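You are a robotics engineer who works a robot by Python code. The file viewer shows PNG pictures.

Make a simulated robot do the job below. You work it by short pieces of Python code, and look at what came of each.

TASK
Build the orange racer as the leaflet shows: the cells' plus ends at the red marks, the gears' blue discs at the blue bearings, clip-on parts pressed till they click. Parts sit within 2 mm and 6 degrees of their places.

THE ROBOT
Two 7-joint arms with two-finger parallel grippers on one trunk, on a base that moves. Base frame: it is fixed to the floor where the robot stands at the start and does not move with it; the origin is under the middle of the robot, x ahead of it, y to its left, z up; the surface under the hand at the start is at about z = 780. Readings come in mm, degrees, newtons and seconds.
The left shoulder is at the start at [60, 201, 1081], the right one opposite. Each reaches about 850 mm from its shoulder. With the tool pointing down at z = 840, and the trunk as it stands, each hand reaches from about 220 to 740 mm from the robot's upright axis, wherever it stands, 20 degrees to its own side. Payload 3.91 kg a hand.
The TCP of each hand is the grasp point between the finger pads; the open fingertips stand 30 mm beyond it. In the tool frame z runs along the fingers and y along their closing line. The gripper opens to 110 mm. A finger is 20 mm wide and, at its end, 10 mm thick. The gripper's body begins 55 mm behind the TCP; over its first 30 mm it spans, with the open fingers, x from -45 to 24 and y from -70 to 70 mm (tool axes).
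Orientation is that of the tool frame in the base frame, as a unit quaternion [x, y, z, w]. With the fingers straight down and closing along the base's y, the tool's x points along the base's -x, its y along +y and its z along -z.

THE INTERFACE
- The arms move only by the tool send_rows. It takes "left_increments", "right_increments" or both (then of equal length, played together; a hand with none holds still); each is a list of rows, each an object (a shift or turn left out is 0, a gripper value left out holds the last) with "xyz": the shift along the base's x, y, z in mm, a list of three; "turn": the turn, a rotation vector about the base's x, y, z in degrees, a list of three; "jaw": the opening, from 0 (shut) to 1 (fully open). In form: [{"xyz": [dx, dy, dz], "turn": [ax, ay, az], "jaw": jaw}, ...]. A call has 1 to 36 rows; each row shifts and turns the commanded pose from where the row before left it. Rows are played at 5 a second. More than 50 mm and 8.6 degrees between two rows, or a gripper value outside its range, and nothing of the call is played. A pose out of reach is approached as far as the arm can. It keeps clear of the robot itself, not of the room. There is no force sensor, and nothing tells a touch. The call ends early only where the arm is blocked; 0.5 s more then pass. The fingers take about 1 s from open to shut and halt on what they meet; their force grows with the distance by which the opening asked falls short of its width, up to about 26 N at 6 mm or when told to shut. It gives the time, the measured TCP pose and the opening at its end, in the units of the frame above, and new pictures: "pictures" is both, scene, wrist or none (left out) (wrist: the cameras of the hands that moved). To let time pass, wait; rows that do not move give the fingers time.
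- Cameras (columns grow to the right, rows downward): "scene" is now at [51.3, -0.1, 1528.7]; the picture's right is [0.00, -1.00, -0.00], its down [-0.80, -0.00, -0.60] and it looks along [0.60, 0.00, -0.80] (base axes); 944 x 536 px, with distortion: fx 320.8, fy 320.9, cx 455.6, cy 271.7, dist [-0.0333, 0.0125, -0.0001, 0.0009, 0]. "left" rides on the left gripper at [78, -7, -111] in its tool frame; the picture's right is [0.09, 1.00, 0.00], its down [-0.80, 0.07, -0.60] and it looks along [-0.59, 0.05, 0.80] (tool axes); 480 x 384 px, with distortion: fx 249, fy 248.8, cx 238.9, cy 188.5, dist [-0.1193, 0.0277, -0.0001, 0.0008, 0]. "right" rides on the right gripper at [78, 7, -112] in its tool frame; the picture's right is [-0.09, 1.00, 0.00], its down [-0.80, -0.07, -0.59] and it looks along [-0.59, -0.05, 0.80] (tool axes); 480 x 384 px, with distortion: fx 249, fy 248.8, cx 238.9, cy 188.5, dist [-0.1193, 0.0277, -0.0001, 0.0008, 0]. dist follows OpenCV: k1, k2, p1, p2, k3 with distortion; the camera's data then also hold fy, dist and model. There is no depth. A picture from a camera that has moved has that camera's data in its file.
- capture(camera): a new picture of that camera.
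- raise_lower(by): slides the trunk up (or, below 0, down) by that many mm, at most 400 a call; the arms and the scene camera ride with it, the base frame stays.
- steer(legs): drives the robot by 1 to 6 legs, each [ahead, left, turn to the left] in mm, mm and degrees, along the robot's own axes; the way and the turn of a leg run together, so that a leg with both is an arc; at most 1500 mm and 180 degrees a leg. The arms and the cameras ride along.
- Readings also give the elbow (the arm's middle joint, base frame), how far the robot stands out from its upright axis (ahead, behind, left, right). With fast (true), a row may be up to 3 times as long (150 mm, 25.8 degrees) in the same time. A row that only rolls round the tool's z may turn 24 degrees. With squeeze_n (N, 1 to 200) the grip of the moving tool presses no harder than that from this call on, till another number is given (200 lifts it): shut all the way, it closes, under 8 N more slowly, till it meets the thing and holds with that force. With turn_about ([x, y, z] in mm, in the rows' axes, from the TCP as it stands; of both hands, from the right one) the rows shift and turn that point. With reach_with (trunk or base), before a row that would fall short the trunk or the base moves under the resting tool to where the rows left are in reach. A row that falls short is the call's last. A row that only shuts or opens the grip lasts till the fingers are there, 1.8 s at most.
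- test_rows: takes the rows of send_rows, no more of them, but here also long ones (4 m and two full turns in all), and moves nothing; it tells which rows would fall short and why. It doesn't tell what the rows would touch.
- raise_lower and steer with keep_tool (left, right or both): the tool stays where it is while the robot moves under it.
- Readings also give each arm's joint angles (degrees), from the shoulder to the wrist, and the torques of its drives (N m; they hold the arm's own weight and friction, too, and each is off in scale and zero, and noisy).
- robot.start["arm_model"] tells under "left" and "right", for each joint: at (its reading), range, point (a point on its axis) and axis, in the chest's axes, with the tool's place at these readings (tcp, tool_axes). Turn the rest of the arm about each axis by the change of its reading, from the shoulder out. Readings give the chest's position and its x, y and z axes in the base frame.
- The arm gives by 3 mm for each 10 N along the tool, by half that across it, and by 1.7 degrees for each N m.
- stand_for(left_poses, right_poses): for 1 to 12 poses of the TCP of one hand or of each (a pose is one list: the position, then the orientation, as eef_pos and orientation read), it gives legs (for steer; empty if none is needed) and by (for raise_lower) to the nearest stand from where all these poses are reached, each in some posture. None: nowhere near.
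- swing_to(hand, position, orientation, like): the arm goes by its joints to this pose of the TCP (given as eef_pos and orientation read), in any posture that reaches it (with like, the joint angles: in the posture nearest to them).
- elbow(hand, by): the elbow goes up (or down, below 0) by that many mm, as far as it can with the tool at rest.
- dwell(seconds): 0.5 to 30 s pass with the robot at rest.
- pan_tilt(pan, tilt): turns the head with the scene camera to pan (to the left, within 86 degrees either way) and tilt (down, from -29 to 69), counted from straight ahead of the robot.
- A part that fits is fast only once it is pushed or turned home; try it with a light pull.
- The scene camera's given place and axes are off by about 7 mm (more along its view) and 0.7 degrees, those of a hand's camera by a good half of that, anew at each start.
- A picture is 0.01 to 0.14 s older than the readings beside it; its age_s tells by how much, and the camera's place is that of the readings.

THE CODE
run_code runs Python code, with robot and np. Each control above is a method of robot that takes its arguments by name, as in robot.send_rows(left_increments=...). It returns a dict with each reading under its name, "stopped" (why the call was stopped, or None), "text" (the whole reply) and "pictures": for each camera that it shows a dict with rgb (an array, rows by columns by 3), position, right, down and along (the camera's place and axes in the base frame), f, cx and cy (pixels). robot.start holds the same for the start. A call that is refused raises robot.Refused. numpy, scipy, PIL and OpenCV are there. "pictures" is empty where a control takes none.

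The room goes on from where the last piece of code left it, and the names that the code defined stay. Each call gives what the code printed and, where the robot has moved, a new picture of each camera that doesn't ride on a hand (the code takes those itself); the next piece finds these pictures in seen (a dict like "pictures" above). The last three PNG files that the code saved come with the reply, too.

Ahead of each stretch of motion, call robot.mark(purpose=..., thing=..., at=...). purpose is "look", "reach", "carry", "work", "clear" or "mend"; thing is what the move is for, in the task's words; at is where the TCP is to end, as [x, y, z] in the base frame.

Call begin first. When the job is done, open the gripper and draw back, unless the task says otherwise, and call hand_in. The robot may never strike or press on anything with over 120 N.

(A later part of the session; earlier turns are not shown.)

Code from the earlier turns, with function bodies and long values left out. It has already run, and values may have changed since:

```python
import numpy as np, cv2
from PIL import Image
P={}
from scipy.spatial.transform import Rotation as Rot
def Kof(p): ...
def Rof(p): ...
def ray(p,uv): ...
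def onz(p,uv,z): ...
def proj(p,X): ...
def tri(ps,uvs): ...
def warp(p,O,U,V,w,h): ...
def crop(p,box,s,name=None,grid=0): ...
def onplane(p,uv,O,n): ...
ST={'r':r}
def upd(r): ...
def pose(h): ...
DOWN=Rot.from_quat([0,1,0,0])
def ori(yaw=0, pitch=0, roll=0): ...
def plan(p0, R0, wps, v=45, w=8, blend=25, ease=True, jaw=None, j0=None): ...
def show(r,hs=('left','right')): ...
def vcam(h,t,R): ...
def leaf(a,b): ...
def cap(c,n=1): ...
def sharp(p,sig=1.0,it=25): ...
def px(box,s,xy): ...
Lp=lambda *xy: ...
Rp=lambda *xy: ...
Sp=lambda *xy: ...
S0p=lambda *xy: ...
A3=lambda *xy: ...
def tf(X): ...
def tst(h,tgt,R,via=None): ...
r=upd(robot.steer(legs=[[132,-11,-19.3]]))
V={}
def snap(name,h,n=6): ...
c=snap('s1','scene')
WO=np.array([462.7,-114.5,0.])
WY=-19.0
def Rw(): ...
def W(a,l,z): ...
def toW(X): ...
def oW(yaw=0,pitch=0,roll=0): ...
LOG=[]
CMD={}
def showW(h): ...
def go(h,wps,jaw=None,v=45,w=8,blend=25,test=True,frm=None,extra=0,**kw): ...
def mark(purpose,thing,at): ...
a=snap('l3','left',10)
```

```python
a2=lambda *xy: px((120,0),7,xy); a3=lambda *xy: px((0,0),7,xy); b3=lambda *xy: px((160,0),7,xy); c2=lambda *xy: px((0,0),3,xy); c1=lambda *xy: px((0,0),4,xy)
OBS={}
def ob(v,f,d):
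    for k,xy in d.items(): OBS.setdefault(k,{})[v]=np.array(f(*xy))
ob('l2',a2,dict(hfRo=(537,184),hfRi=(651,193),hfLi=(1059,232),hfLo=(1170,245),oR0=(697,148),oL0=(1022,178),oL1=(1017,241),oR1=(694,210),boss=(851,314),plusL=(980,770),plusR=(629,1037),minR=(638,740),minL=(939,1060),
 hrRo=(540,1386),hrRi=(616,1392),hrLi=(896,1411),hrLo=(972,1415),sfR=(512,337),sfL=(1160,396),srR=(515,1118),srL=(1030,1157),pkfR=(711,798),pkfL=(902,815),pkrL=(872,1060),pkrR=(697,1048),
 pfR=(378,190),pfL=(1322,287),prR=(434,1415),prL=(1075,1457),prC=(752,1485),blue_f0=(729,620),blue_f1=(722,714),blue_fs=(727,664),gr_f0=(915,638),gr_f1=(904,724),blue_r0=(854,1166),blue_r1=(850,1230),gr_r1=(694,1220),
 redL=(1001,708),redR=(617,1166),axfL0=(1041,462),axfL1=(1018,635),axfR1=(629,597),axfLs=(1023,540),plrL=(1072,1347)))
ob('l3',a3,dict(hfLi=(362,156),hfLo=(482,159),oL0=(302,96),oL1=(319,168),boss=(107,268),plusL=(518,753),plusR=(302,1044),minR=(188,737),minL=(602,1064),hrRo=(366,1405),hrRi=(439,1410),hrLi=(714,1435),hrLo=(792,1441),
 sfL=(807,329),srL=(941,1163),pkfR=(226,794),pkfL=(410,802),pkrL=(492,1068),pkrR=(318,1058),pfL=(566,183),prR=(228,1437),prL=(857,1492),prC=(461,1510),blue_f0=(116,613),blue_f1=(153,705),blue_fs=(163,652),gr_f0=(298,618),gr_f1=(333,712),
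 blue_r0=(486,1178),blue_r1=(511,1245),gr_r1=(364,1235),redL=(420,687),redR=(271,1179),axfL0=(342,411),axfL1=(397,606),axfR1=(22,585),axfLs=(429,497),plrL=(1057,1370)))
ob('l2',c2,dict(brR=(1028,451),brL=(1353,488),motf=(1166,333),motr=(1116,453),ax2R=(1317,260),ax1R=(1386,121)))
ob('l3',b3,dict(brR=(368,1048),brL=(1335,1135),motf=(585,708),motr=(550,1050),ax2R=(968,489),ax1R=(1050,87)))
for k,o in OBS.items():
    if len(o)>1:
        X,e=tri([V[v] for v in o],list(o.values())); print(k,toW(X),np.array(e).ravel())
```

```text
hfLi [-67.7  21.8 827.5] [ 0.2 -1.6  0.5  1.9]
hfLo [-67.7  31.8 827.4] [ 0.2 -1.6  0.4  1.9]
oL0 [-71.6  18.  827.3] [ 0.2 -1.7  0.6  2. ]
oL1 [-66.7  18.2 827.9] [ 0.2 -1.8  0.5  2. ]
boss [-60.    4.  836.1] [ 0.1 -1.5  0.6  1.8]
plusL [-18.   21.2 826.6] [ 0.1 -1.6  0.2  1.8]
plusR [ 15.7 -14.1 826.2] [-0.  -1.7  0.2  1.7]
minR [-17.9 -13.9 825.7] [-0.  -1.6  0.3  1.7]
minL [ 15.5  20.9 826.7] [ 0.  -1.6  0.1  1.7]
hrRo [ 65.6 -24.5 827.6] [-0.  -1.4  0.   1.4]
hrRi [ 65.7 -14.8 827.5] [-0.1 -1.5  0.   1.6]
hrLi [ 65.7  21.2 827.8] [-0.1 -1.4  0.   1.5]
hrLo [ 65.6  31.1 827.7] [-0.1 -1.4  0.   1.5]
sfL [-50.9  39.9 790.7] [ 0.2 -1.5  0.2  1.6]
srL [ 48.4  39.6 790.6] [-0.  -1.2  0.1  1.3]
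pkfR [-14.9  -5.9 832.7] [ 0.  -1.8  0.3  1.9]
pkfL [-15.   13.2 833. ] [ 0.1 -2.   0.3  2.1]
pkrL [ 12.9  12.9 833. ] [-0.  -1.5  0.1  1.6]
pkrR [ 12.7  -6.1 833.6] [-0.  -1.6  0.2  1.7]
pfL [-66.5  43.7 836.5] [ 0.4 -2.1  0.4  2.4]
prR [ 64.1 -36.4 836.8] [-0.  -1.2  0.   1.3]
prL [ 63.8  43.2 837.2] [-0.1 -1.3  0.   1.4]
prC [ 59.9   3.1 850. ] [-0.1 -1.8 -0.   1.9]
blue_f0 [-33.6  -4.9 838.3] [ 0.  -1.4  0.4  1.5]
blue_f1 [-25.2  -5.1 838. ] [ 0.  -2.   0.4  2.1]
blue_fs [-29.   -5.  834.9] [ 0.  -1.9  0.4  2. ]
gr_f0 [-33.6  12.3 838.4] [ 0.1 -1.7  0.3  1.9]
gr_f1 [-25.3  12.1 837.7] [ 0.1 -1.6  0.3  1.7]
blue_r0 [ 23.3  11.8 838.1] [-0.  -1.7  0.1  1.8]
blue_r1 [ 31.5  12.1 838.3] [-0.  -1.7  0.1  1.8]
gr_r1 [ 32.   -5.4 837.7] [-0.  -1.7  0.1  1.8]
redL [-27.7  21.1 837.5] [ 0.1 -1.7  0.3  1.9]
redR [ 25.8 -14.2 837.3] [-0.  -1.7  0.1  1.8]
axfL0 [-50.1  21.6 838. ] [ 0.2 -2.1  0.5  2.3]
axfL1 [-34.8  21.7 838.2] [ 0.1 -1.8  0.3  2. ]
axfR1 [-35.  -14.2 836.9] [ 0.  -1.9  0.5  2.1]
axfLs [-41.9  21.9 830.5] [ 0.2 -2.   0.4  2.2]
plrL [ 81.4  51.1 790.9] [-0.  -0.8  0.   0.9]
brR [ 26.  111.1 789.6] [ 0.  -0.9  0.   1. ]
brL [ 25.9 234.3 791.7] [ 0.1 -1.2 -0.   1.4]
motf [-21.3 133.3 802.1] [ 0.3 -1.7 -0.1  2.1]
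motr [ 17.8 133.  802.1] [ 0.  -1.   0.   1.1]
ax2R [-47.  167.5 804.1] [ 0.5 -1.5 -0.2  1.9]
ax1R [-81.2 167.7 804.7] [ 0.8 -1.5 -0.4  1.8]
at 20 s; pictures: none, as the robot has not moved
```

```python
from scipy.optimize import least_squares
V['l0']=P['left']; V['l0'].update(hand='left',tcp=np.array(robot.start['left_eef_pos']),R=Rot.from_quat(robot.start['left_orientation']),gap=110)
V['r0']=P['right']; V['r0'].update(hand='right',tcp=np.array(robot.start['right_eef_pos']),R=Rot.from_quat(robot.start['right_orientation']),gap=110)
ob('l1',c1,dict(plusR=(706,68),minL=(816,75),srR=(681,166),srL=(877,179),hrRo=(682,232),hrRi=(709,233),hrLi=(815,240),hrLo=(843,241),plrL=(904,280),brR=(1083,125),brL=(1415,169),motr=(1151,103)))
ob('l0',Lp,dict(hfRo=(249,255),hfRi=(301,273),hfLi=(479,345),hfLo=(528,368),plusL=(442,580),plusR=(266,673),minL=(421,731),sfL=(621,432),srL=(542,831),hrRo=(204,858),hrRi=(247,874),hrLi=(397,927),hrLo=(438,943),plrL=(570,967),brR=(848,853),brL=(1310,1037),boss=(367,357),plfL=(715,290),bfR=(1003,352)))
ob('l2',a2,dict(plfL=(1323,52))); ob('l2',c2,dict(bfR=(1175,10)))
for v in ['l0','l1','l2','l3']:
    p=V[v]; print(v,p['R'].inv().apply(p['position']-p['tcp']),(p['R'].inv()*Rot.from_matrix(Rof(p))).as_rotvec(degrees=True).round(2).tolist())
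MOUNT={}
for h in ['left','right']:
    vs=[p for p in V.values() if p.get('hand')==h]
    MOUNT[h]=(np.mean([p['R'].inv().apply(p['position']-p['tcp']) for p in vs],0),Rot.concatenate([p['R'].inv()*Rot.from_matrix(Rof(p)) for p in vs]).mean())
print(MOUNT['left'][0])
DIST=np.array(P['left']['dist'])
def pj(c):
    x=c[:,0]/c[:,2];y=c[:,1]/c[:,2];r2=x*x+y*y;k=1+DIST[0]*r2+DIST[1]*r2*r2
    return np.c_[249.*(x*k+2*DIST[2]*x*y+DIST[3]*(r2+2*x*x))+238.9,248.8*(y*k+DIST[2]*(r2+2*y*y)+2*DIST[3]*x*y)+188.5]
HE={'left':np.zeros(6),'right':np.zeros(6)}
def mount(h,he=None):
    he=HE[h] if he is None else he
    return MOUNT[h][0]+he[:3],Rot.from_rotvec(he[3:],degrees=True)*MOUNT[h][1]
def campose(p,d,he=None):
    t,R=p['tcp']+d[:3],Rot.from_rotvec(d[3:],degrees=True)*p['R']
    mt,mR=mount(p['hand'],he)
    return t+R.apply(mt),R*mR
DV={};PT={}
def BA(views,extra=None,sp=0.8,sr=0.2,verbose=True):
    names=[k for k,o in OBS.items() if sum(v in o for v in views)>1]
    X0=np.array([PT[k] if k in PT else tri([V[v] for v in OBS[k] if v in views],[OBS[k][v] for v in OBS[k] if v in views])[0] for k in names])
    idx={v:[i for i,k in enumerate(names) if v in OBS[k]] for v in views}
    uv={v:np.array([OBS[names[i]][v] for i in idx[v]]) for v in views}
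    nv=len(views)
    def f(x):
        he={'left':x[:6],'right':x[6:12]};D=x[12:12+6*nv].reshape(-1,6);X=x[12+6*nv:].reshape(-1,3);res=[]
        for j,v in enumerate(views):
            t,R=campose(V[v],D[j],he[V[v]['hand']])
            e=((pj(R.inv().apply(X[idx[v]]-t))-uv[v])/0.25).ravel()
            res.append(e/(1+(e/3)**2)**.25)
        for j,v in enumerate(views):
            k=2.5 if v in('l0','r0') else 1
            res+= [D[j,:3]/sp/k,D[j,3:]/sr/k]
        for h in he: res+=[he[h][:3]/2.5,he[h][3:]/0.3]
        if extra: res.append(extra(he,dict(zip(names,X))))
        return np.concatenate(res)
    x0=np.r_[HE['left'],HE['right'],np.concatenate([DV.get(v,np.zeros(6)) for v in views]),X0.ravel()]
    s=least_squares(f,x0,method='lm')
    x=s.x;HE['left']=x[:6];HE['right']=x[6:12]
    for j,v in enumerate(views): DV[v]=x[12+6*j:18+6*j]
    for k,X in zip(names,x[12+6*nv:].reshape(-1,3)): PT[k]=X
    cov=np.linalg.inv(s.jac.T@s.jac); sd=np.sqrt(np.diag(cov))
    if verbose:
        print('HE',HE['left'].round(2).tolist(),sd[:6].round(2).tolist(),HE['right'].round(2).tolist())
        for v in views:
            t,R=campose(V[v],DV[v]);e=pj(R.inv().apply(np.array([PT[names[i]] for i in idx[v]])-t))-uv[v]
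            print(v,DV[v].round(2).tolist(),'rms',np.sqrt((e**2).mean()).round(2),[(names[i],e[j].round(1).tolist()) for j,i in enumerate(idx[v]) if np.abs(e[j]).max()>.7])
        print('pt sd',sd[12+6*nv:][:3])
BA(['l0','l1','l2','l3'])
for k in PT: print(k,toW(PT[k]),end='; ')
# finger tips
crop(V['l2'],(125,125,175,185),14,'a.png');crop(V['l2'],(310,140,360,200),14,'b.png');crop(V['l3'],(180,130,310,230),12,'l.png')
```

```text
l0 [  79.1   -6.7 -111.1] [-29.65, -27.08, 81.91]
l1 [  77.2   -7.5 -111.7] [-29.39, -27.01, 81.94]
l2 [  76.7   -6.1 -112. ] [-29.37, -27.07, 81.71]
l3 [  78.6   -7.8 -112.4] [-29.44, -26.85, 81.91]
[  77.9   -7.  -111.8]
HE [-0.09, -0.15, 0.03, 0.3, -0.11, -0.05] [2.38, 2.39, 2.5, 0.21, 0.22, 0.25] [0.0, 0.0, 0.0, 0.0, 0.0, 0.0]
l0 [0.2, 0.05, 0.21, 0.36, -0.14, -0.11] rms 0.19 []
l1 [0.06, -0.3, 0.19, -0.11, 0.07, -0.08] rms 0.34 [('motr', [0.2, 1.3])]
l2 [0.14, 0.46, -0.65, -0.1, -0.12, 0.16] rms 0.15 []
l3 [-0.24, -0.16, 0.43, 0.02, 0.08, -0.04] rms 0.15 []
pt sd [2.5 2.5 2.9]
hfRo [-67.5 -25.2 828. ]; hfRi [-67.5 -15.5 827. ]; hfLi [-67.4  20.4 827. ]; hfLo [-67.3  30.4 826.8]; oL0 [-71.3  16.6 826.8]; oL1 [-66.4  16.8 827.5]; boss [-59.7   2.7 836. ]; plusL [-17.6  19.9 826.2]; plusR [ 16.  -15.2 826.4]; minR [-17.6 -15.1 825.9]; minL [ 16.1  19.8 826.4]; hrRo [ 66.  -25.4 828. ]; hrRi [ 66.1 -15.7 827.8]; hrLi [ 66.2  20.3 827.7]; hrLo [ 66.1  30.2 827.6]; sfL [-50.5  38.4 789.9]; srR [ 49.1 -33.9 790. ]; srL [ 49.2  38.3 790.2]; pkfR [-14.6  -7.1 832.7]; pkfL [-14.6  12.  832.8]; pkrL [ 13.4  11.8 832.9]; pkrR [ 13.1  -7.2 833.6]; pfL [-66.3  42.4 835.7]; prR [ 64.6 -37.3 837.2]; prL [ 64.4  42.4 836.9]; prC [ 60.5   2.2 849.9]; blue_f0 [-33.3  -6.  838.3]; blue_f1 [-24.9  -6.2 838.1]; blue_fs [-28.7  -6.1 834.9]; gr_f0 [-33.3  11.  838.1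]; gr_f1 [-24.9  11.  837.4]; blue_r0 [ 23.7  10.8 837.9]; blue_r1 [ 31.9  11.1 838.2]; gr_r1 [ 32.4  -6.4 837.8]; redL [-27.3  19.9 837.1]; redR [ 26.2 -15.2 837.4]; axfL0 [-49.8  20.3 837.6]; axfL1 [-34.5  20.4 837.8]; axfR1 [-34.7 -15.3 837.1]; axfLs [-41.5  20.6 830.1]; plrL [ 83.5  49.8 789.4]; brR [ 26.3 110.1 789. ]; brL [ 26.5 233.7 790.1]; motf [-20.8 132.5 800.3]; motr [ 17.9 131.8 801.7]; ax2R [-46.5 167.2 801.4]; ax1R [-81.  167.6 801.3]; plfL [-85.7  50.2 786. ]; bfR [-96.8 111.3 786. ];
at 20 s; pictures: a.png, b.png, l.png
```

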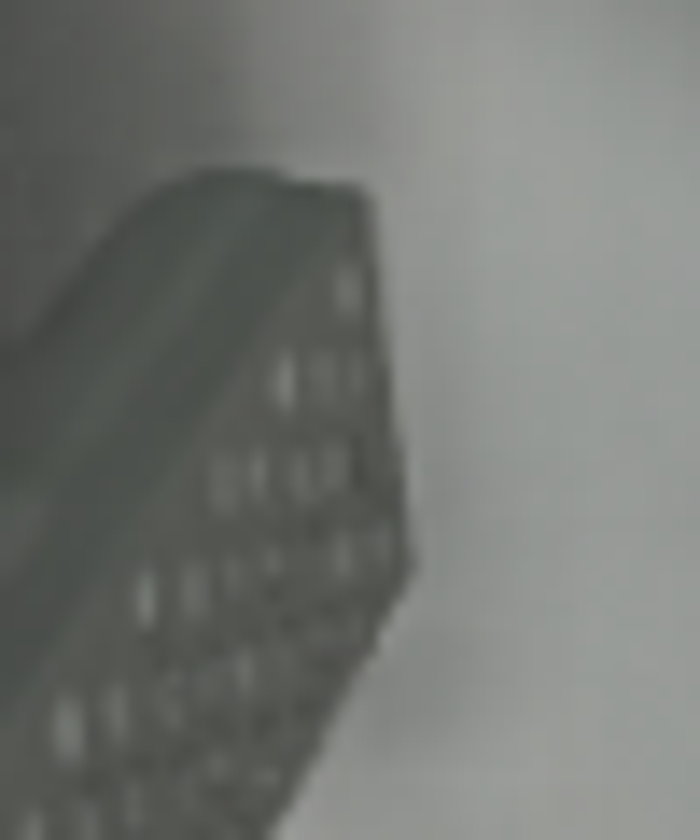

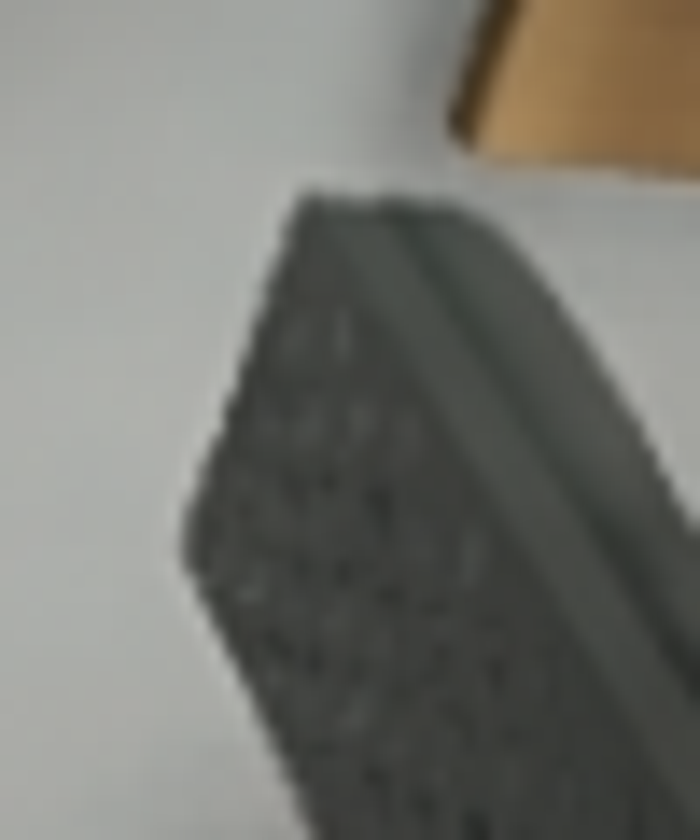

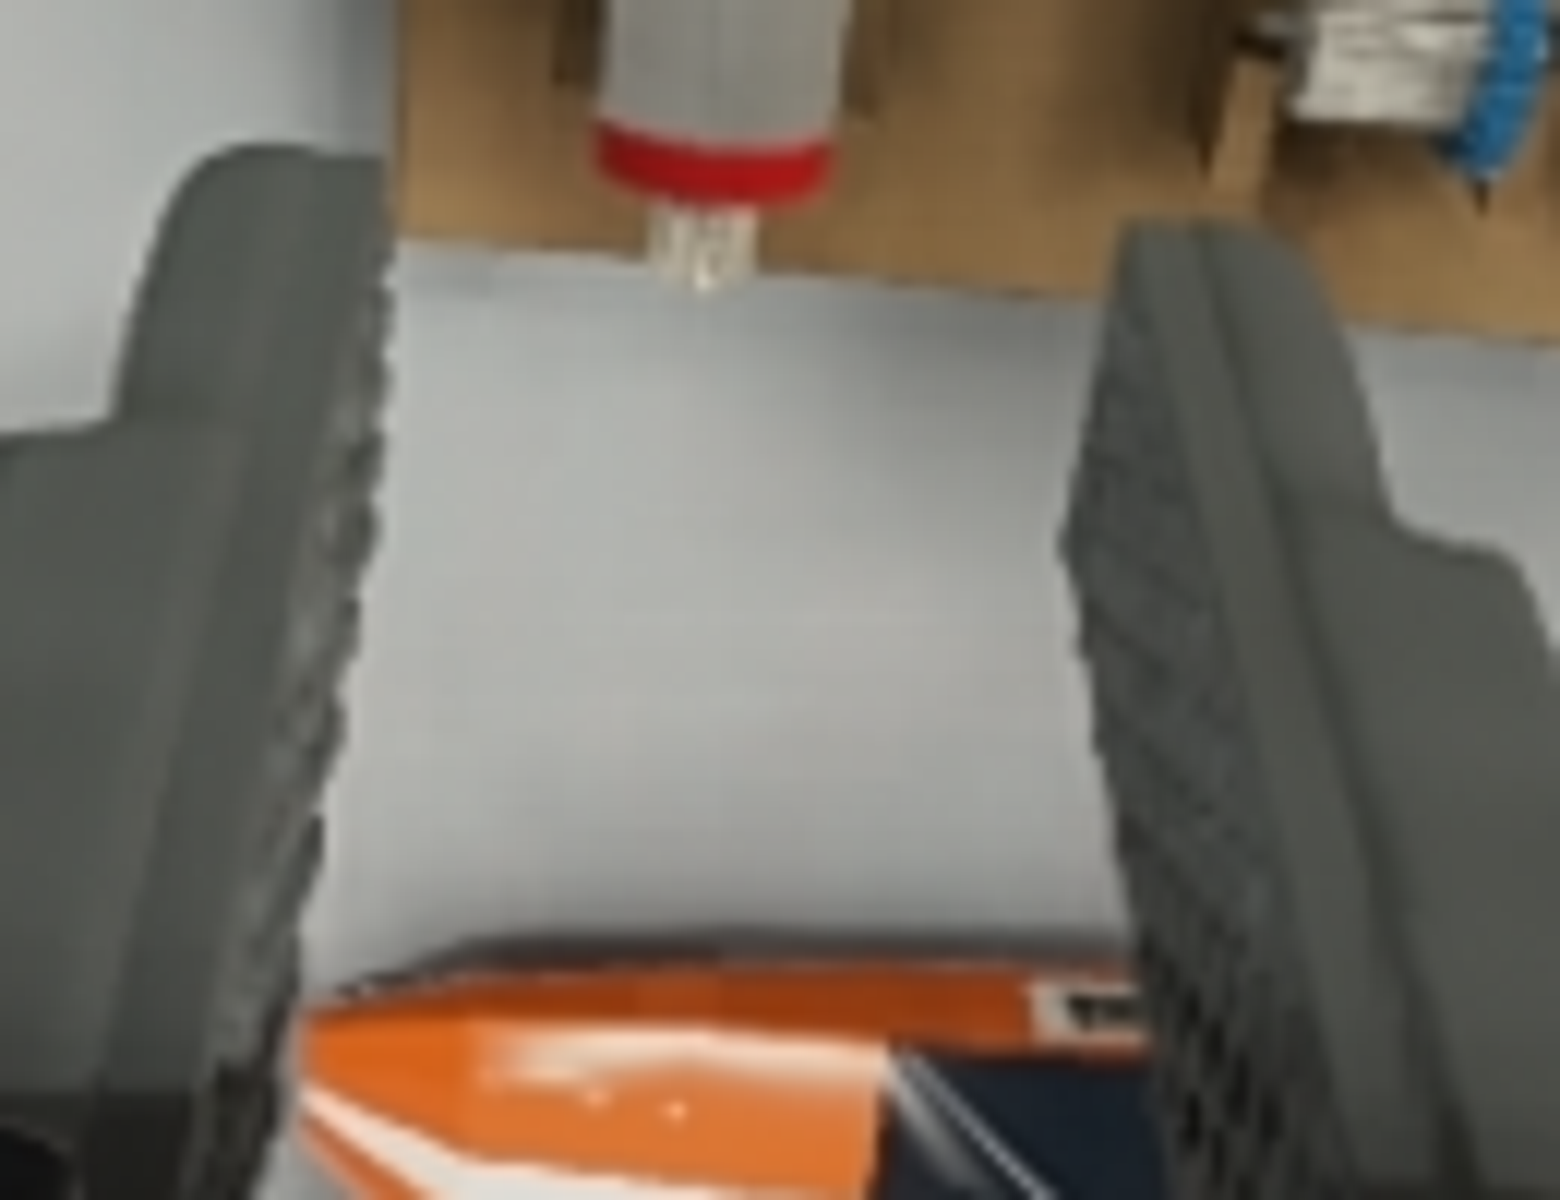

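```python
FO=[((10,-55,30),px((125,125),14,(372,186))),((-10,-55,30),px((125,125),14,(416,575))),((10,55,30),px((310,140),14,(303,192))),((-10,55,30),px((310,140),14,(180,545))),
((10,18.1,30),px((180,130),12,(1122,222))),((-10,18.1,30),px((180,130),12,(1058,540))),((10,-18.1,30),px((180,130),12,(392,158)))]
FX=np.array([f[0] for f in FO],float);FU=np.array([f[1] for f in FO])
def fres(he):
    mt,mR=mount('left',he); return pj(mR.inv().apply(FX-mt))-FU
print(fres(HE['left']).round(1))
def ff(x):
    mt,mR=mount('left',np.r_[x[:3],HE['left'][3:]]); X=FX.copy(); X[:,0]*=x[3]/10; X[:,1]+=np.sign(X[:,1])*x[4]
    return (pj(mR.inv().apply(X-mt))-FU).ravel()
s=least_squares(ff,[0,0,0,10,0]); print(s.x.round(2).tolist(),s.fun.round(2).tolist(), np.sqrt(np.diag(np.linalg.inv(s.jac.T@s.jac)))*.2)
r=robot.capture(camera='left'); print(r['left_eef_pos'],ST['r']['left_eef_pos'],r['left_orientation'],ST['r']['left_orientation'],r['pictures']['left']['position'],V['l3']['position'])
```

```text
[[ 2.9 -3.6]
 [ 2.8 -3.8]
 [-3.9 -4.7]
 [-3.5 -4. ]
 [-2.3 -4.8]
 [-1.7 -4.5]
 [ 0.8 -4.2]]
[-0.6, -0.47, 6.35, 9.69, 0.28] [-0.06, 0.45, 0.13, 0.1, -0.02, -0.16, 0.13, 0.23, -0.22, -0.34, 0.17, -0.26, -0.1, -0.02] [0.2 0.  0.4 0.1 0.1]
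Traceback (most recent call last):
  File "code20", line 12, in <module>
    r=robot.capture(camera='left'); print(r['left_eef_pos'],ST['r']['left_eef_pos'],r['left_orientation'],ST['r']['left_orientation'],r['pictures']['left']['position'],V['l3']['position'])
                                          ~^^^^^^^^^^^^^^^^
KeyError: 'left_eef_pos'
at 20 s; pictures: none, as the robot has not moved
```

```python
FX2=FX.copy();FX2[:,0]*=.97;FX2[:,1]+=np.sign(FX2[:,1])*.25
def extra(he,pts):
    mt,mR=mount('left',he['left']); res=[((pj(mR.inv().apply(FX2-mt))-FU)/0.3).ravel()]
    # level marks
    for grp in (['hfRo','hfRi','hfLi','hfLo','hrRo','hrRi','hrLi','hrLo'],['plusL','plusR','minL','minR'],['sfL','srL','srR','sfR'],['brR','brL','bfR'],['plrL','plfL']):
        z=np.array([pts[k][2] for k in grp if k in pts]); res.append((z-z.mean())/0.15)
    return np.concatenate(res)
del OBS['motr']['l1']
BA(['l0','l1','l2','l3'],extra)
hs=['hfRo','hfRi','hfLi','hfLo','hrRo','hrRi','hrLi','hrLo']
cc=np.mean([PT[k] for k in ['plusL','plusR','minL','minR']],0)
d=np.mean([PT[k] for k in hs[4:]],0)-np.mean([PT[k] for k in hs[:4]],0)
print(cc,np.degrees(np.arctan2(d[1],d[0])))
WO=np.r_[cc[:2],0];WY=float(np.degrees(np.arctan2(d[1],d[0])))
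for k in PT: print(k,toW(PT[k]),end='; ')
def cam(v):
    p=V[v] if isinstance(v,str) else v
    t,R=campose(p,DV.get(v,np.zeros(6)) if isinstance(v,str) else np.zeros(6)); M=R.as_matrix()
    q=dict(p); q.update(position=t,right=M[:,0],down=M[:,1],along=M[:,2]); return q
def tcp(v):
    p=V[v];d=DV.get(v,np.zeros(6)); return p['tcp']+d[:3],Rot.from_rotvec(d[3:],degrees=True)*p['R']
def ortho(v,z,a0,a1,l0,l1,s=10,name=None,grid=5,marks=None):
    # top view: up = +a, left = +l
    w=int((l1-l0)*s);h=int((a1-a0)*s)
    im=warp(cam(v),W(a1,l1,z),Rw().apply([0,-1/s,0]),Rw().apply([-1/s,0,0]),w,h).copy()
    if grid:
        for a in np.arange(np.ceil(a0/grid)*grid,a1,grid):
            y=int(round((a1-a)*s))
            for l in np.arange(np.ceil(l0/grid)*grid,l1,grid):
                x=int(round((l1-l)*s)); cv2.circle(im,(x,y),1 if (a%(2*grid) or l%(2*grid)) else 2,(0,255,255),-1)
            if a%(2*grid)==0: cv2.putText(im,'%d'%a,(2,y+4),0,.5,(255,255,0),1,cv2.LINE_AA)
        for l in np.arange(np.ceil(l0/grid)*grid,l1,grid):
            if l%(2*grid)==0: cv2.putText(im,'%d'%l,(int((l1-l)*s)-12,14),0,.5,(255,255,0),1,cv2.LINE_AA)
    if name: Image.fromarray(im).save(name)
    return im
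ortho('l2',831.5,-75,75,-50,50,10,'a.png');
ortho('l3',795,-95,35,105,240,10,'b.png');
```

```text
HE [-1.3, -0.26, 5.96, 0.42, 0.18, -0.11] [0.36, 0.48, 0.3, 0.14, 0.14, 0.11] [0.0, 0.0, 0.0, 0.0, 0.0, 0.0]
l0 [-0.39, -0.61, 0.06, 0.48, -0.29, -0.01] rms 0.22 []
l1 [0.45, -0.25, 0.01, -0.13, -0.03, -0.06] rms 0.17 []
l2 [0.09, 0.34, -0.32, -0.15, 0.05, 0.1] rms 0.17 [('plrL', [-0.8, 0.6])]
l3 [-0.47, 0.01, 0.3, 0.01, 0.21, -0.08] rms 0.15 []
pt sd [0.6 0.7 1.1]
[ 462.8 -112.7  819.9] -19.05717734822011
hfRo [-66.7 -28.  821. ]; hfRi [-66.8 -18.  821. ]; hfLi [-66.7  18.  821. ]; hfLo [-66.7  28.1 821. ]; oL0 [-70.7  14.2 821. ]; oL1 [-65.8  14.4 821.6]; boss [-59.    0.4 830.1]; plusL [-16.9  17.6 819.9]; plusR [ 16.9 -17.6 819.9]; minR [-16.9 -17.4 819.9]; minL [ 16.8  17.4 819.9]; hrRo [ 67.1 -27.9 821. ]; hrRi [ 67.  -18.1 821. ]; hrLi [ 67.   18.1 821. ]; hrLo [ 66.8  28.  821. ]; sfL [-50.1  35.9 783.5]; srR [ 49.8 -36.4 783.5]; srL [ 49.7  35.9 783.5]; pkfR [-13.8  -9.4 826.6]; pkfL [-13.8   9.7 826.5]; pkrL [ 14.2   9.5 826.4]; pkrR [ 14.   -9.5 827.2]; pfL [-65.6  40.  829.7]; prR [ 65.6 -39.7 830.5]; prL [ 65.3  40.2 830. ]; prC [ 61.5  -0.  843.1]; blue_f0 [-32.5  -8.4 832.3]; blue_f1 [-24.1  -8.6 832. ]; blue_fs [-27.9  -8.5 828.8]; gr_f0 [-32.5   8.7 832. ]; gr_f1 [-24.1   8.6 831.3]; blue_r0 [ 24.6   8.5 831.4]; blue_r1 [ 32.8   8.8 831.6]; gr_r1 [ 33.4  -8.7 831.2]; redL [-26.5  17.6 831. ]; redR [ 27.2 -17.5 831. ]; axfL0 [-49.   18.  831.7]; axfL1 [-33.7  18.1 831.7]; axfR1 [-33.9 -17.7 831.1]; axfLs [-40.8  18.2 824.1]; plrL [ 84.8  47.4 781.3]; brR [ 26.7 107.8 782. ]; brL [ 27.  232.  782.1]; motf [-20.4 130.2 793.5]; motr [ 18.9 130.  794. ]; ax2R [-46.1 165.  794.7]; ax1R [-80.8 165.4 794.9]; plfL [-85.4  47.5 781.2]; bfR [-96.4 108.  781.9];
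at 20 s; pictures: a.png, b.png
```

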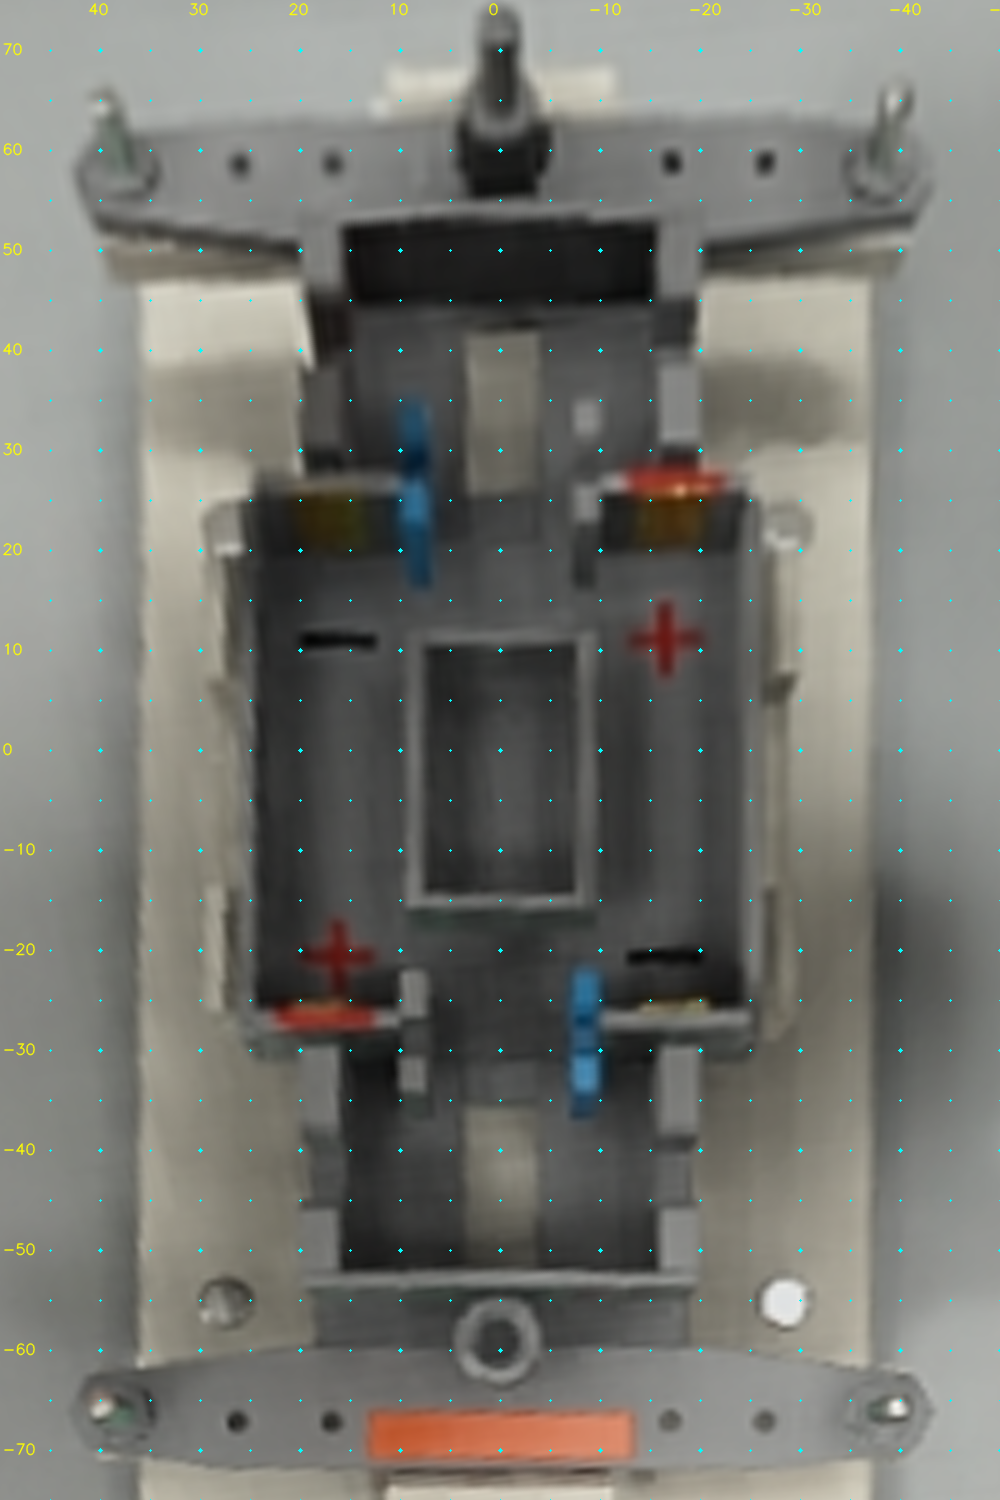

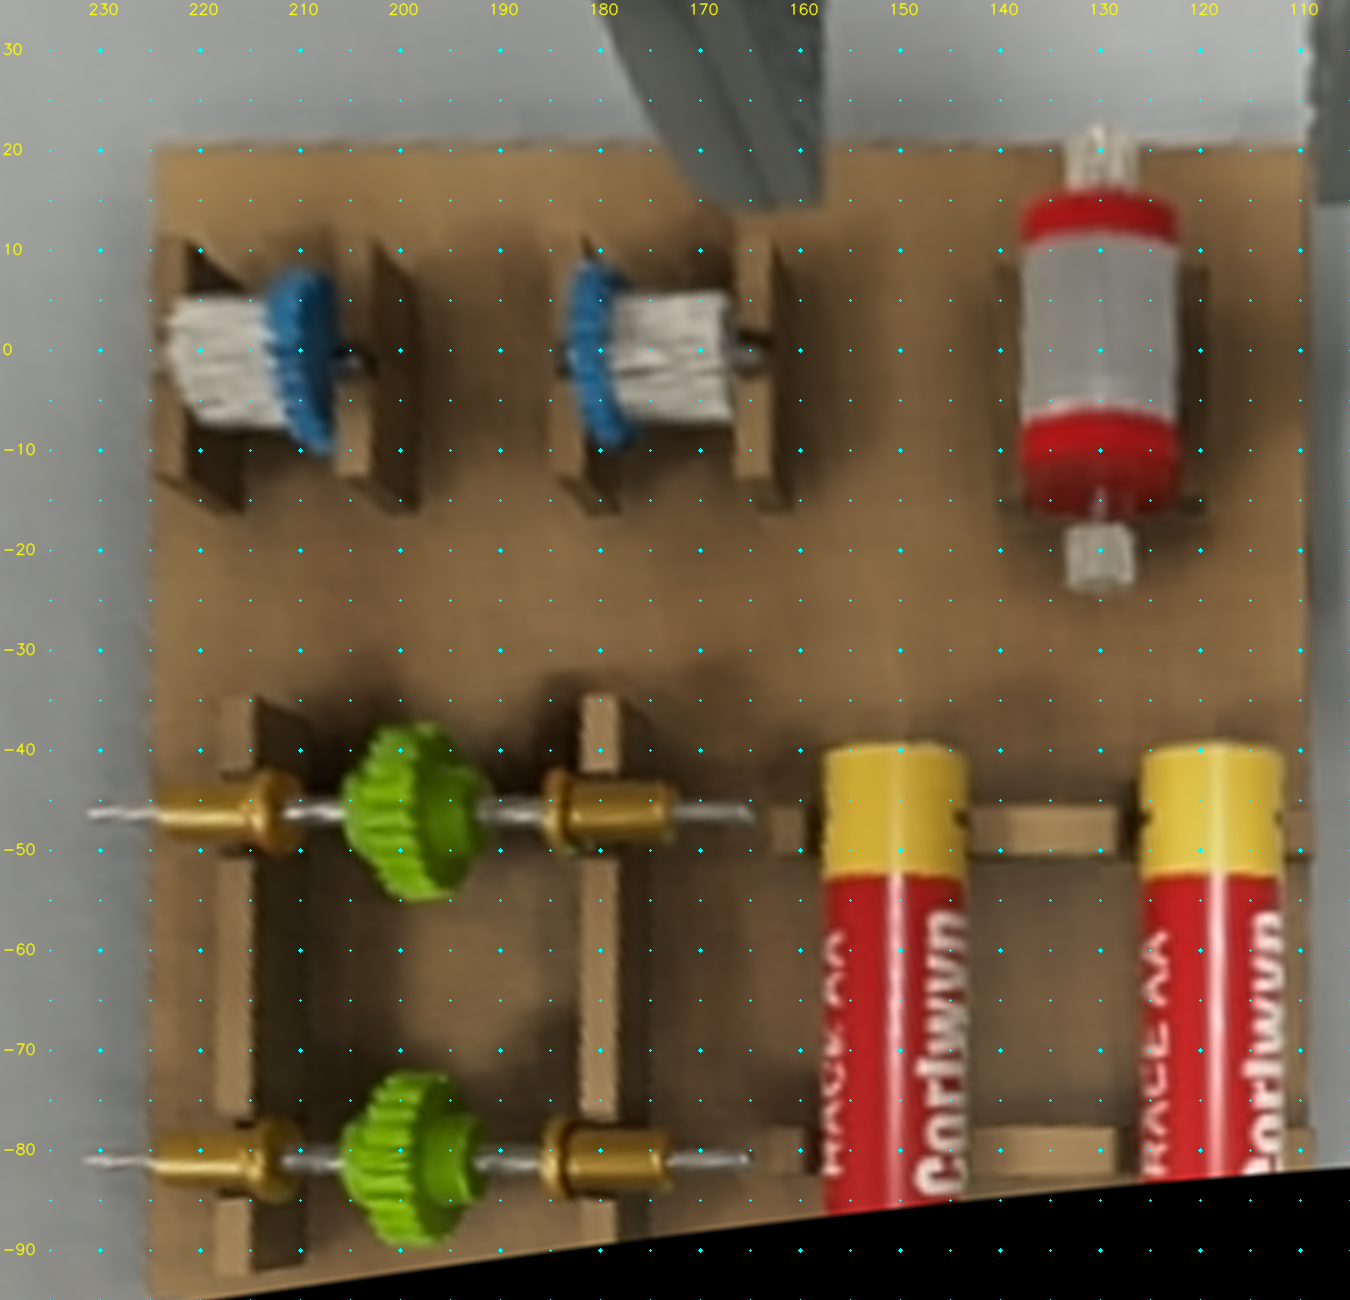

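```python
LM={}
def addlm(k,X,refs,half=3.5): LM[k]=dict(X=np.array(X,float),refs=list(refs),half=half)
def backz(v,uv,z): return onz(cam(v),[uv],z)[0]
for k in hs: addlm(k,PT[k],['l2'],2.8)
for k in ['plusL','plusR','minL','minR']: addlm(k,PT[k],['l2'],4.5)
for k in ['oR0','oR1','oL0','oL1']: addlm(k,backz('l2',OBS[k]['l2'],821.0),['l2'],2.2)
PT['sfR']=backz('l2',OBS['sfR']['l2'],783.5)
for k in ['brR','brL']: addlm(k,PT[k],['l3','l2'],4)
addlm('bfR',PT['bfR'],['l2'],4)
for k in ['plrL']: addlm(k,PT[k],['l3'],3)
addlm('plfL',PT['plfL'],['l2'],4)
def patch(c,X,half,s=4):
    n=int(round(half*s)); g=np.arange(-n,n+1)/s
    ii,jj=np.meshgrid(g,g); XX=X+np.c_[ii.ravel(),jj.ravel(),np.zeros(ii.size)]
    uv=proj(c,XX).reshape(len(g),len(g),2).astype(np.float32)
    ok=(uv[...,0].min()>0)&(uv[...,0].max()<479)&(uv[...,1].min()>0)&(uv[...,1].max()<383)
    return cv2.remap(c['rgb'].astype(np.float32),uv[...,0],uv[...,1],cv2.INTER_CUBIC,borderMode=cv2.BORDER_REPLICATE),ok
def match(c,k,search,s=4):
    L=LM[k];X=L['X']
    if (X-c['position'])@c['along']<30: return None
    uv=proj(c,[X])[0]
    if not(3<uv[0]<477 and 3<uv[1]<235): return None
    d=X-c['position'];d/=np.linalg.norm(d)
    cs=[cam(v) for v in L['refs']]
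    cr=max(cs,key=lambda q:(X-q['position'])@d/np.linalg.norm(X-q['position']))
    T,_=patch(cr,X,L['half'],s); I,_=patch(c,X,L['half']+search,s)
    T=T-T.mean((0,1)); 
    m=cv2.matchTemplate(I,T,cv2.TM_CCOEFF_NORMED); j,i=np.unravel_index(m.argmax(),m.shape)
    if not(0<i<m.shape[1]-1 and 0<j<m.shape[0]-1): return None
    di=.5*(m[j,i-1]-m[j,i+1])/(m[j,i-1]-2*m[j,i]+m[j,i+1]);dj=.5*(m[j-1,i]-m[j+1,i])/(m[j-1,i]-2*m[j,i]+m[j+1,i])
    off=np.array([i+di-(m.shape[1]-1)/2,j+dj-(m.shape[0]-1)/2,0])/s
    return proj(c,[X+off])[0],m[j,i],off
def pnp(v,obs,sp=0.7,sr=0.2,sig=0.25):
    p=V[v];X=np.array([LM[k]['X'] if k in LM else PT[k] for k in obs]).reshape(-1,3);U=np.array(list(obs.values())).reshape(-1,2)
    def e(d):
        t,R=campose(p,d); return pj(R.inv().apply(X-t))-U if len(X) else np.zeros((0,2))
    def f(d,rob):
        r=e(d)/sig; n2=(r**2).sum(1,keepdims=True)
        if rob: r=r*np.sqrt(np.log1p(n2/rob**2)*rob**2/(n2+1e-12))
        return np.r_[r.ravel(),d[:3]/sp,d[3:]/sr]
    s=least_squares(f,np.zeros(6),args=(6,)); s=least_squares(f,s.x,args=(2,))
    DV[v]=s.x; C=np.linalg.inv(s.jac.T@s.jac)
    R=p['R'];tipv=R.apply([0,0,30]);J=np.c_[np.eye(3),-np.radians(1)*np.array([[0,-tipv[2],tipv[1]],[tipv[2],0,-tipv[0]],[-tipv[1],tipv[0],0]])]
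    J=Rw().inv().as_matrix()@J
    return dict(zip(obs,e(s.x))),np.sqrt(np.diag(J@C@J.T))
def eul(R):
    e=(Rw().inv()*R*DOWN.inv()).as_euler('ZXY',degrees=True); return np.array([e[0],e[1],-e[2]])
def f2(x): return '['+' '.join('%.2f'%a for a in np.ravel(x))+']'
def track(v,thr=0.8,quiet=False,search=3.0,**kw):
    DV[v]=np.zeros(6)
    for sr_ in (search,1.0):
        c=cam(v);obs={}
        for k in LM:
            m=match(c,k,sr_)
            if m is not None and m[1]>thr: obs[k]=m[0]
        e,sd=pnp(v,obs,**kw)
    good=[k for k in e if np.linalg.norm(e[k])<0.8]
    V[v]['obs']={k:obs[k] for k in good}
    t,R=tcp(v)
    if not quiet: print(v,'tcp',f2(toW(t)),'tip',f2(toW(t+R.apply([0,0,30]))),'ypr',f2(eul(R)),'sd',f2(sd),'d',f2(DV[v]),'n',len(good),good,'bad',[k for k in e if k not in good],'rms',f2([np.sqrt(np.mean([e[k]**2 for k in good]))] if good else []))
    return t,R
keep=dict(DV)
for v in ['l1','l3']:
    V['tmp']=V[v]; track('tmp'); print(f2(DV[v]))
cur={'left':'l3'}
def rel(h,tgt,R,via=(),**kw):
    # move from the camera-measured pose
    return go(h,list(via)+[(tgt,R)],frm=tcp(cur[h]),**kw)
NV=[10]
def look(h='left',n=6,**kw):
    NV[0]+=1; v=h[0]+str(NV[0]); snap(v,h,n); cur[h]=v; track(v,**kw); return v
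rel('left',W(-0.7,130.1,835),oW(0),jaw=24,v=20)
v=look()
crop(V[v],(160,60,340,230),8,'l.png')
```

```text
tmp tcp [87.20 71.31 1082.12] tip [87.23 71.32 1052.12] ypr [-0.44 0.02 0.05] sd [0.50 0.50 0.50] d [0.19 -0.16 0.12 -0.11 -0.04 0.08] n 5 ['hrRo', 'hrRi', 'hrLi', 'minL', 'brL'] bad [] rms [0.13]
[0.45 -0.25 0.01 -0.13 -0.03 -0.06]
tmp tcp [2.10 131.51 868.81] tip [2.25 131.23 838.81] ypr [-0.09 -0.55 0.29] sd [0.16 0.17 0.16] d [-0.69 -0.07 0.21 -0.01 0.04 -0.03] n 11 ['hfLi', 'hfLo', 'hrRo', 'hrRi', 'hrLi', 'hrLo', 'oL0', 'oL1', 'brR', 'brL', 'plrL'] bad [] rms [0.15]
[-0.47 0.01 0.30 0.01 0.21 -0.08]
left W [ -0.6 129.9 837.7] yaw,roll,pitch [ 0.3  0.1 -0.1] gap 24.2 q [-16.8, 41.2, -14.9, 128.5, -38.8, 16.8, 44.0] t 21.4 stop None
l11 tcp [-1.41 129.63 836.55] tip [-1.52 129.72 806.55] ypr [0.22 0.16 -0.20] sd [0.11 0.23 0.15] d [-0.82 0.00 -1.15 0.09 0.05 -0.08] n 5 ['hfLi', 'hfLo', 'oL1', 'brL', 'plrL'] bad [] rms [0.13]
at 21 s; pictures: scene, l.png
```

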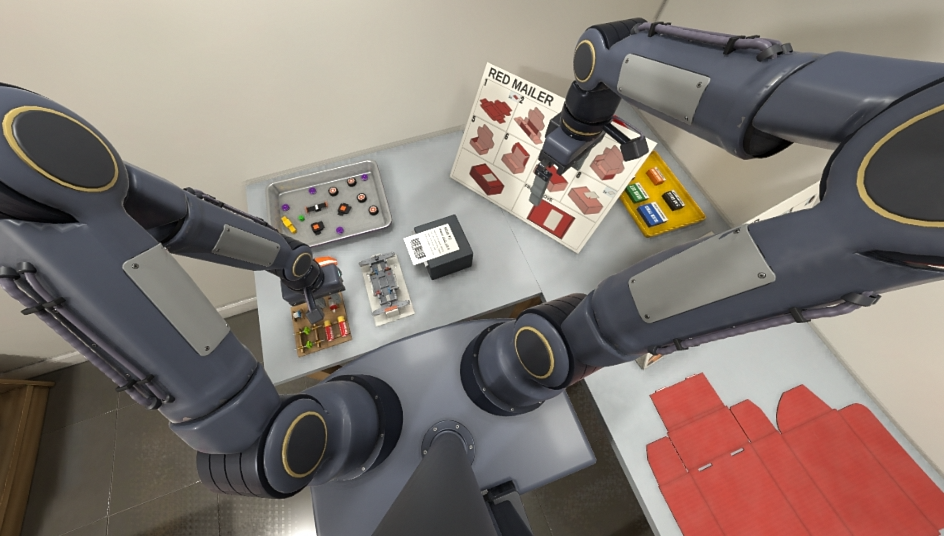

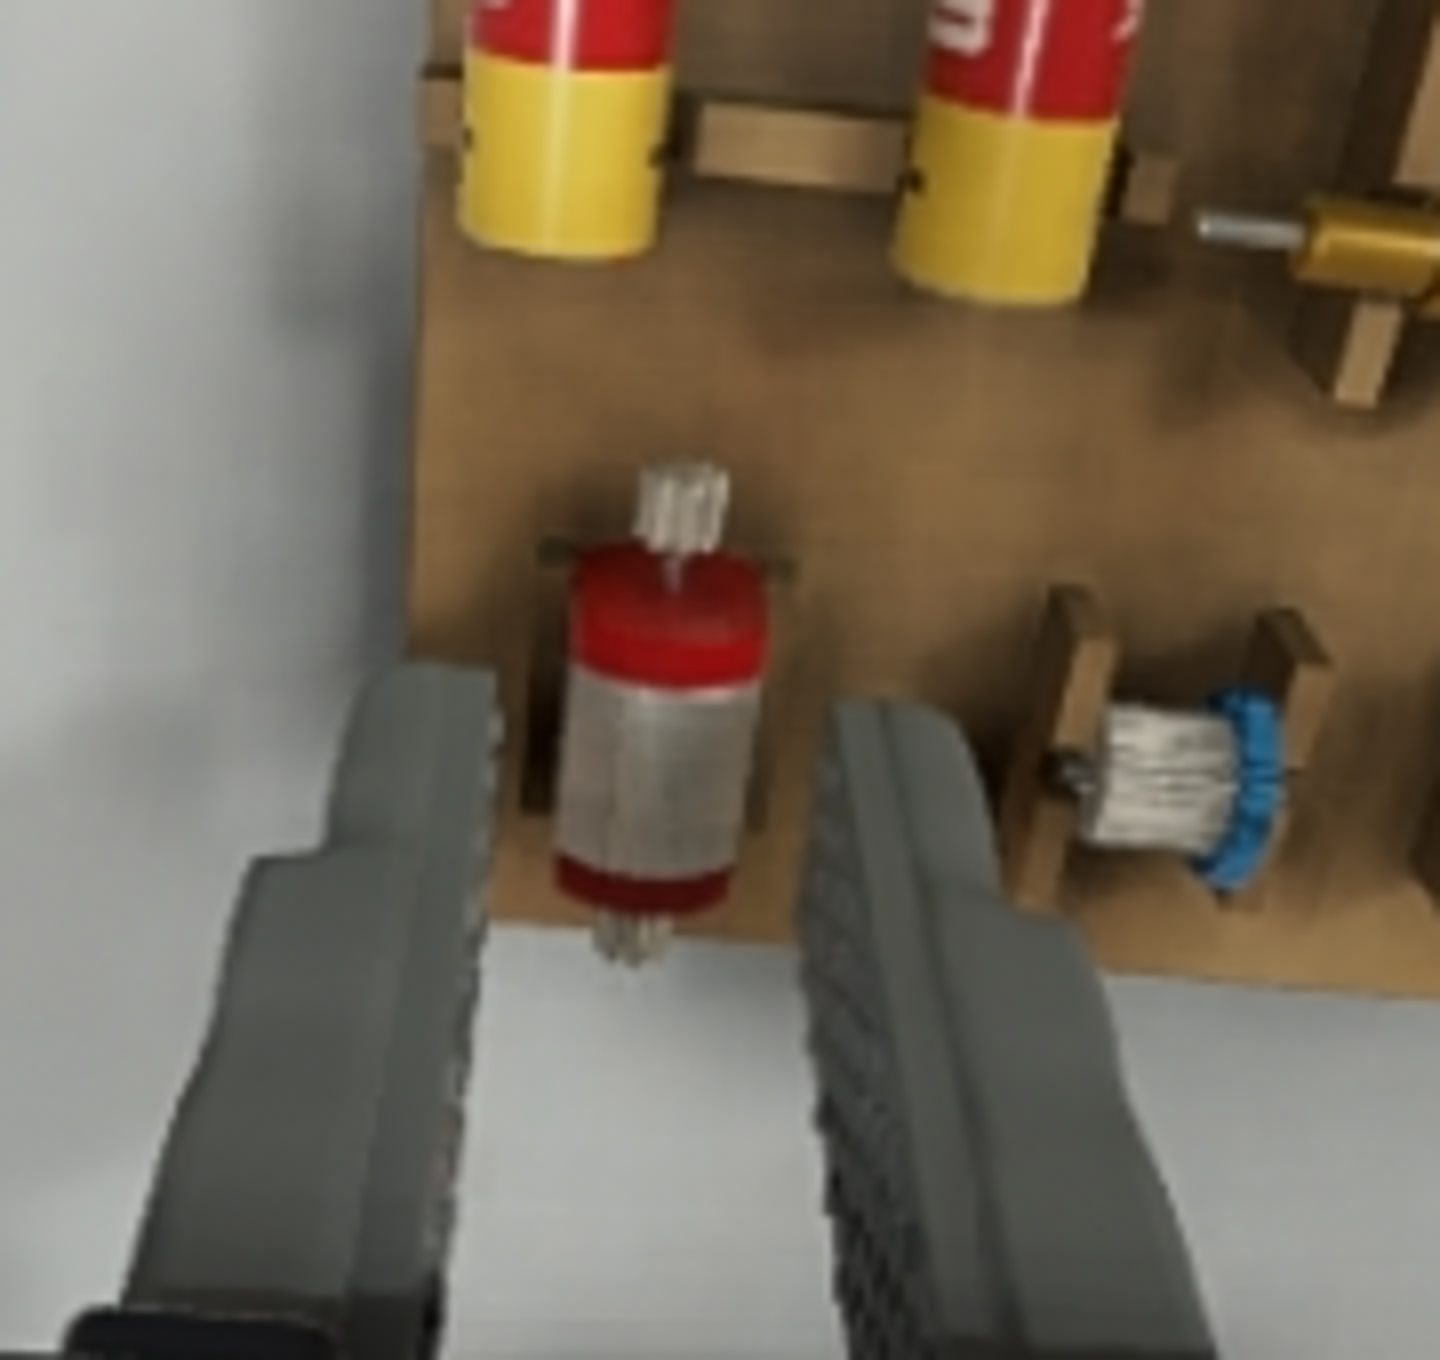

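```python
def circ(c,ax,r,n=32):
    ax=np.array(ax,float);ax/=np.linalg.norm(ax);e1=np.cross(ax,[0,0,1] if abs(ax[2])<.9 else [1,0,0]);e1/=np.linalg.norm(e1);e2=np.cross(ax,e1)
    t=np.linspace(0,2*np.pi,n+1)[:,None]; return np.array(c,float)+r*(np.cos(t)*e1+np.sin(t)*e2)
def rect(a0,a1,l0,l1,z): return np.array([(a0,l0,z),(a1,l0,z),(a1,l1,z),(a0,l1,z),(a0,l0,z)],float)
def Wv(X): return WO+Rw().apply(np.array(X,float))
def ov(v,box,s,lines=(),name='l.png',col=(0,255,0),sh=False):
    p=V[v]
    if sh: p=sharp(p,1.0 if v[0]=='r' else .6,20 if v[0]=='r' else 8)
    im=np.array(crop(p,box,s)); c=cam(v) if v[0]!='s' else V[v]
    for L in lines:
        cl=col
        if isinstance(L,tuple): L,cl=L
        uv=(proj(c,Wv(L))-np.array(box[:2])+.5)*s-.5
        if len(uv)==1: cv2.circle(im,tuple(int(x) for x in uv[0].round()),3,cl,-1)
        else: cv2.polylines(im,[np.round(uv*16).astype(np.int32)],False,cl,1,cv2.LINE_AA,4)
    if name: Image.fromarray(im).save(name)
    return im
def motor(c):
    c=np.array(c,float);th=np.linspace(-np.arcsin(.76),np.arcsin(.76),9);top=np.c_[np.zeros(9),10*np.sin(th),10*np.cos(th)];pr=np.r_[top,-top,top[:1]]
    return [c+pr+[a,0,0] for a in (-12.5,12.5)]+[c+top+[a,0,0] for a in (-8.5,8.5)]+[circ(c+[a,0,0],(1,0,0),3.5) for a in (-21.5,-16.5,21.5)]
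def grip(h,mm,sq=None,extra=0):
    kw={} if sq is None else dict(squeeze_n=sq)
    r=upd(robot.send_rows(**{h+'_increments':[{'jaw':mm/110.}]+[{'xyz':[0.,0,0]}]*extra},**kw)); showW(h); return r
ov('l11',(200,100,290,200),12,motor((-0.7,130.1,792)),'a.png')
rel('left',W(-0.7,130.1,821),oW(0),v=10)
grip('left',0,14)
v=look()
ov(v,(200,100,290,200),12,motor((-0.7,130.1,792)),'l.png');
```

```text
left W [ -1.4 130.2 822.3] yaw,roll,pitch [0.3 0.1 0.3] gap 24.2 q [-17.4, 44.4, -17.1, 128.3, -39.9, 12.8, 44.9] t 22.5 stop None
left W [ -0.8 132.  822.2] yaw,roll,pitch [ 0.2 -0.1  0. ] gap 14.9 q [-17.0, 44.4, -16.7, 128.2, -39.8, 13.1, 44.6] t 23.5 stop None
l12 tcp [-1.06 130.92 821.26] tip [-1.08 130.76 791.26] ypr [0.16 -0.31 -0.03] sd [0.46 0.43 0.55] d [-0.57 -0.90 -0.94 -0.17 0.11 -0.01] n 1 ['brL'] bad [] rms [0.10]
at 24 s; pictures: scene, a.png, l.png
```

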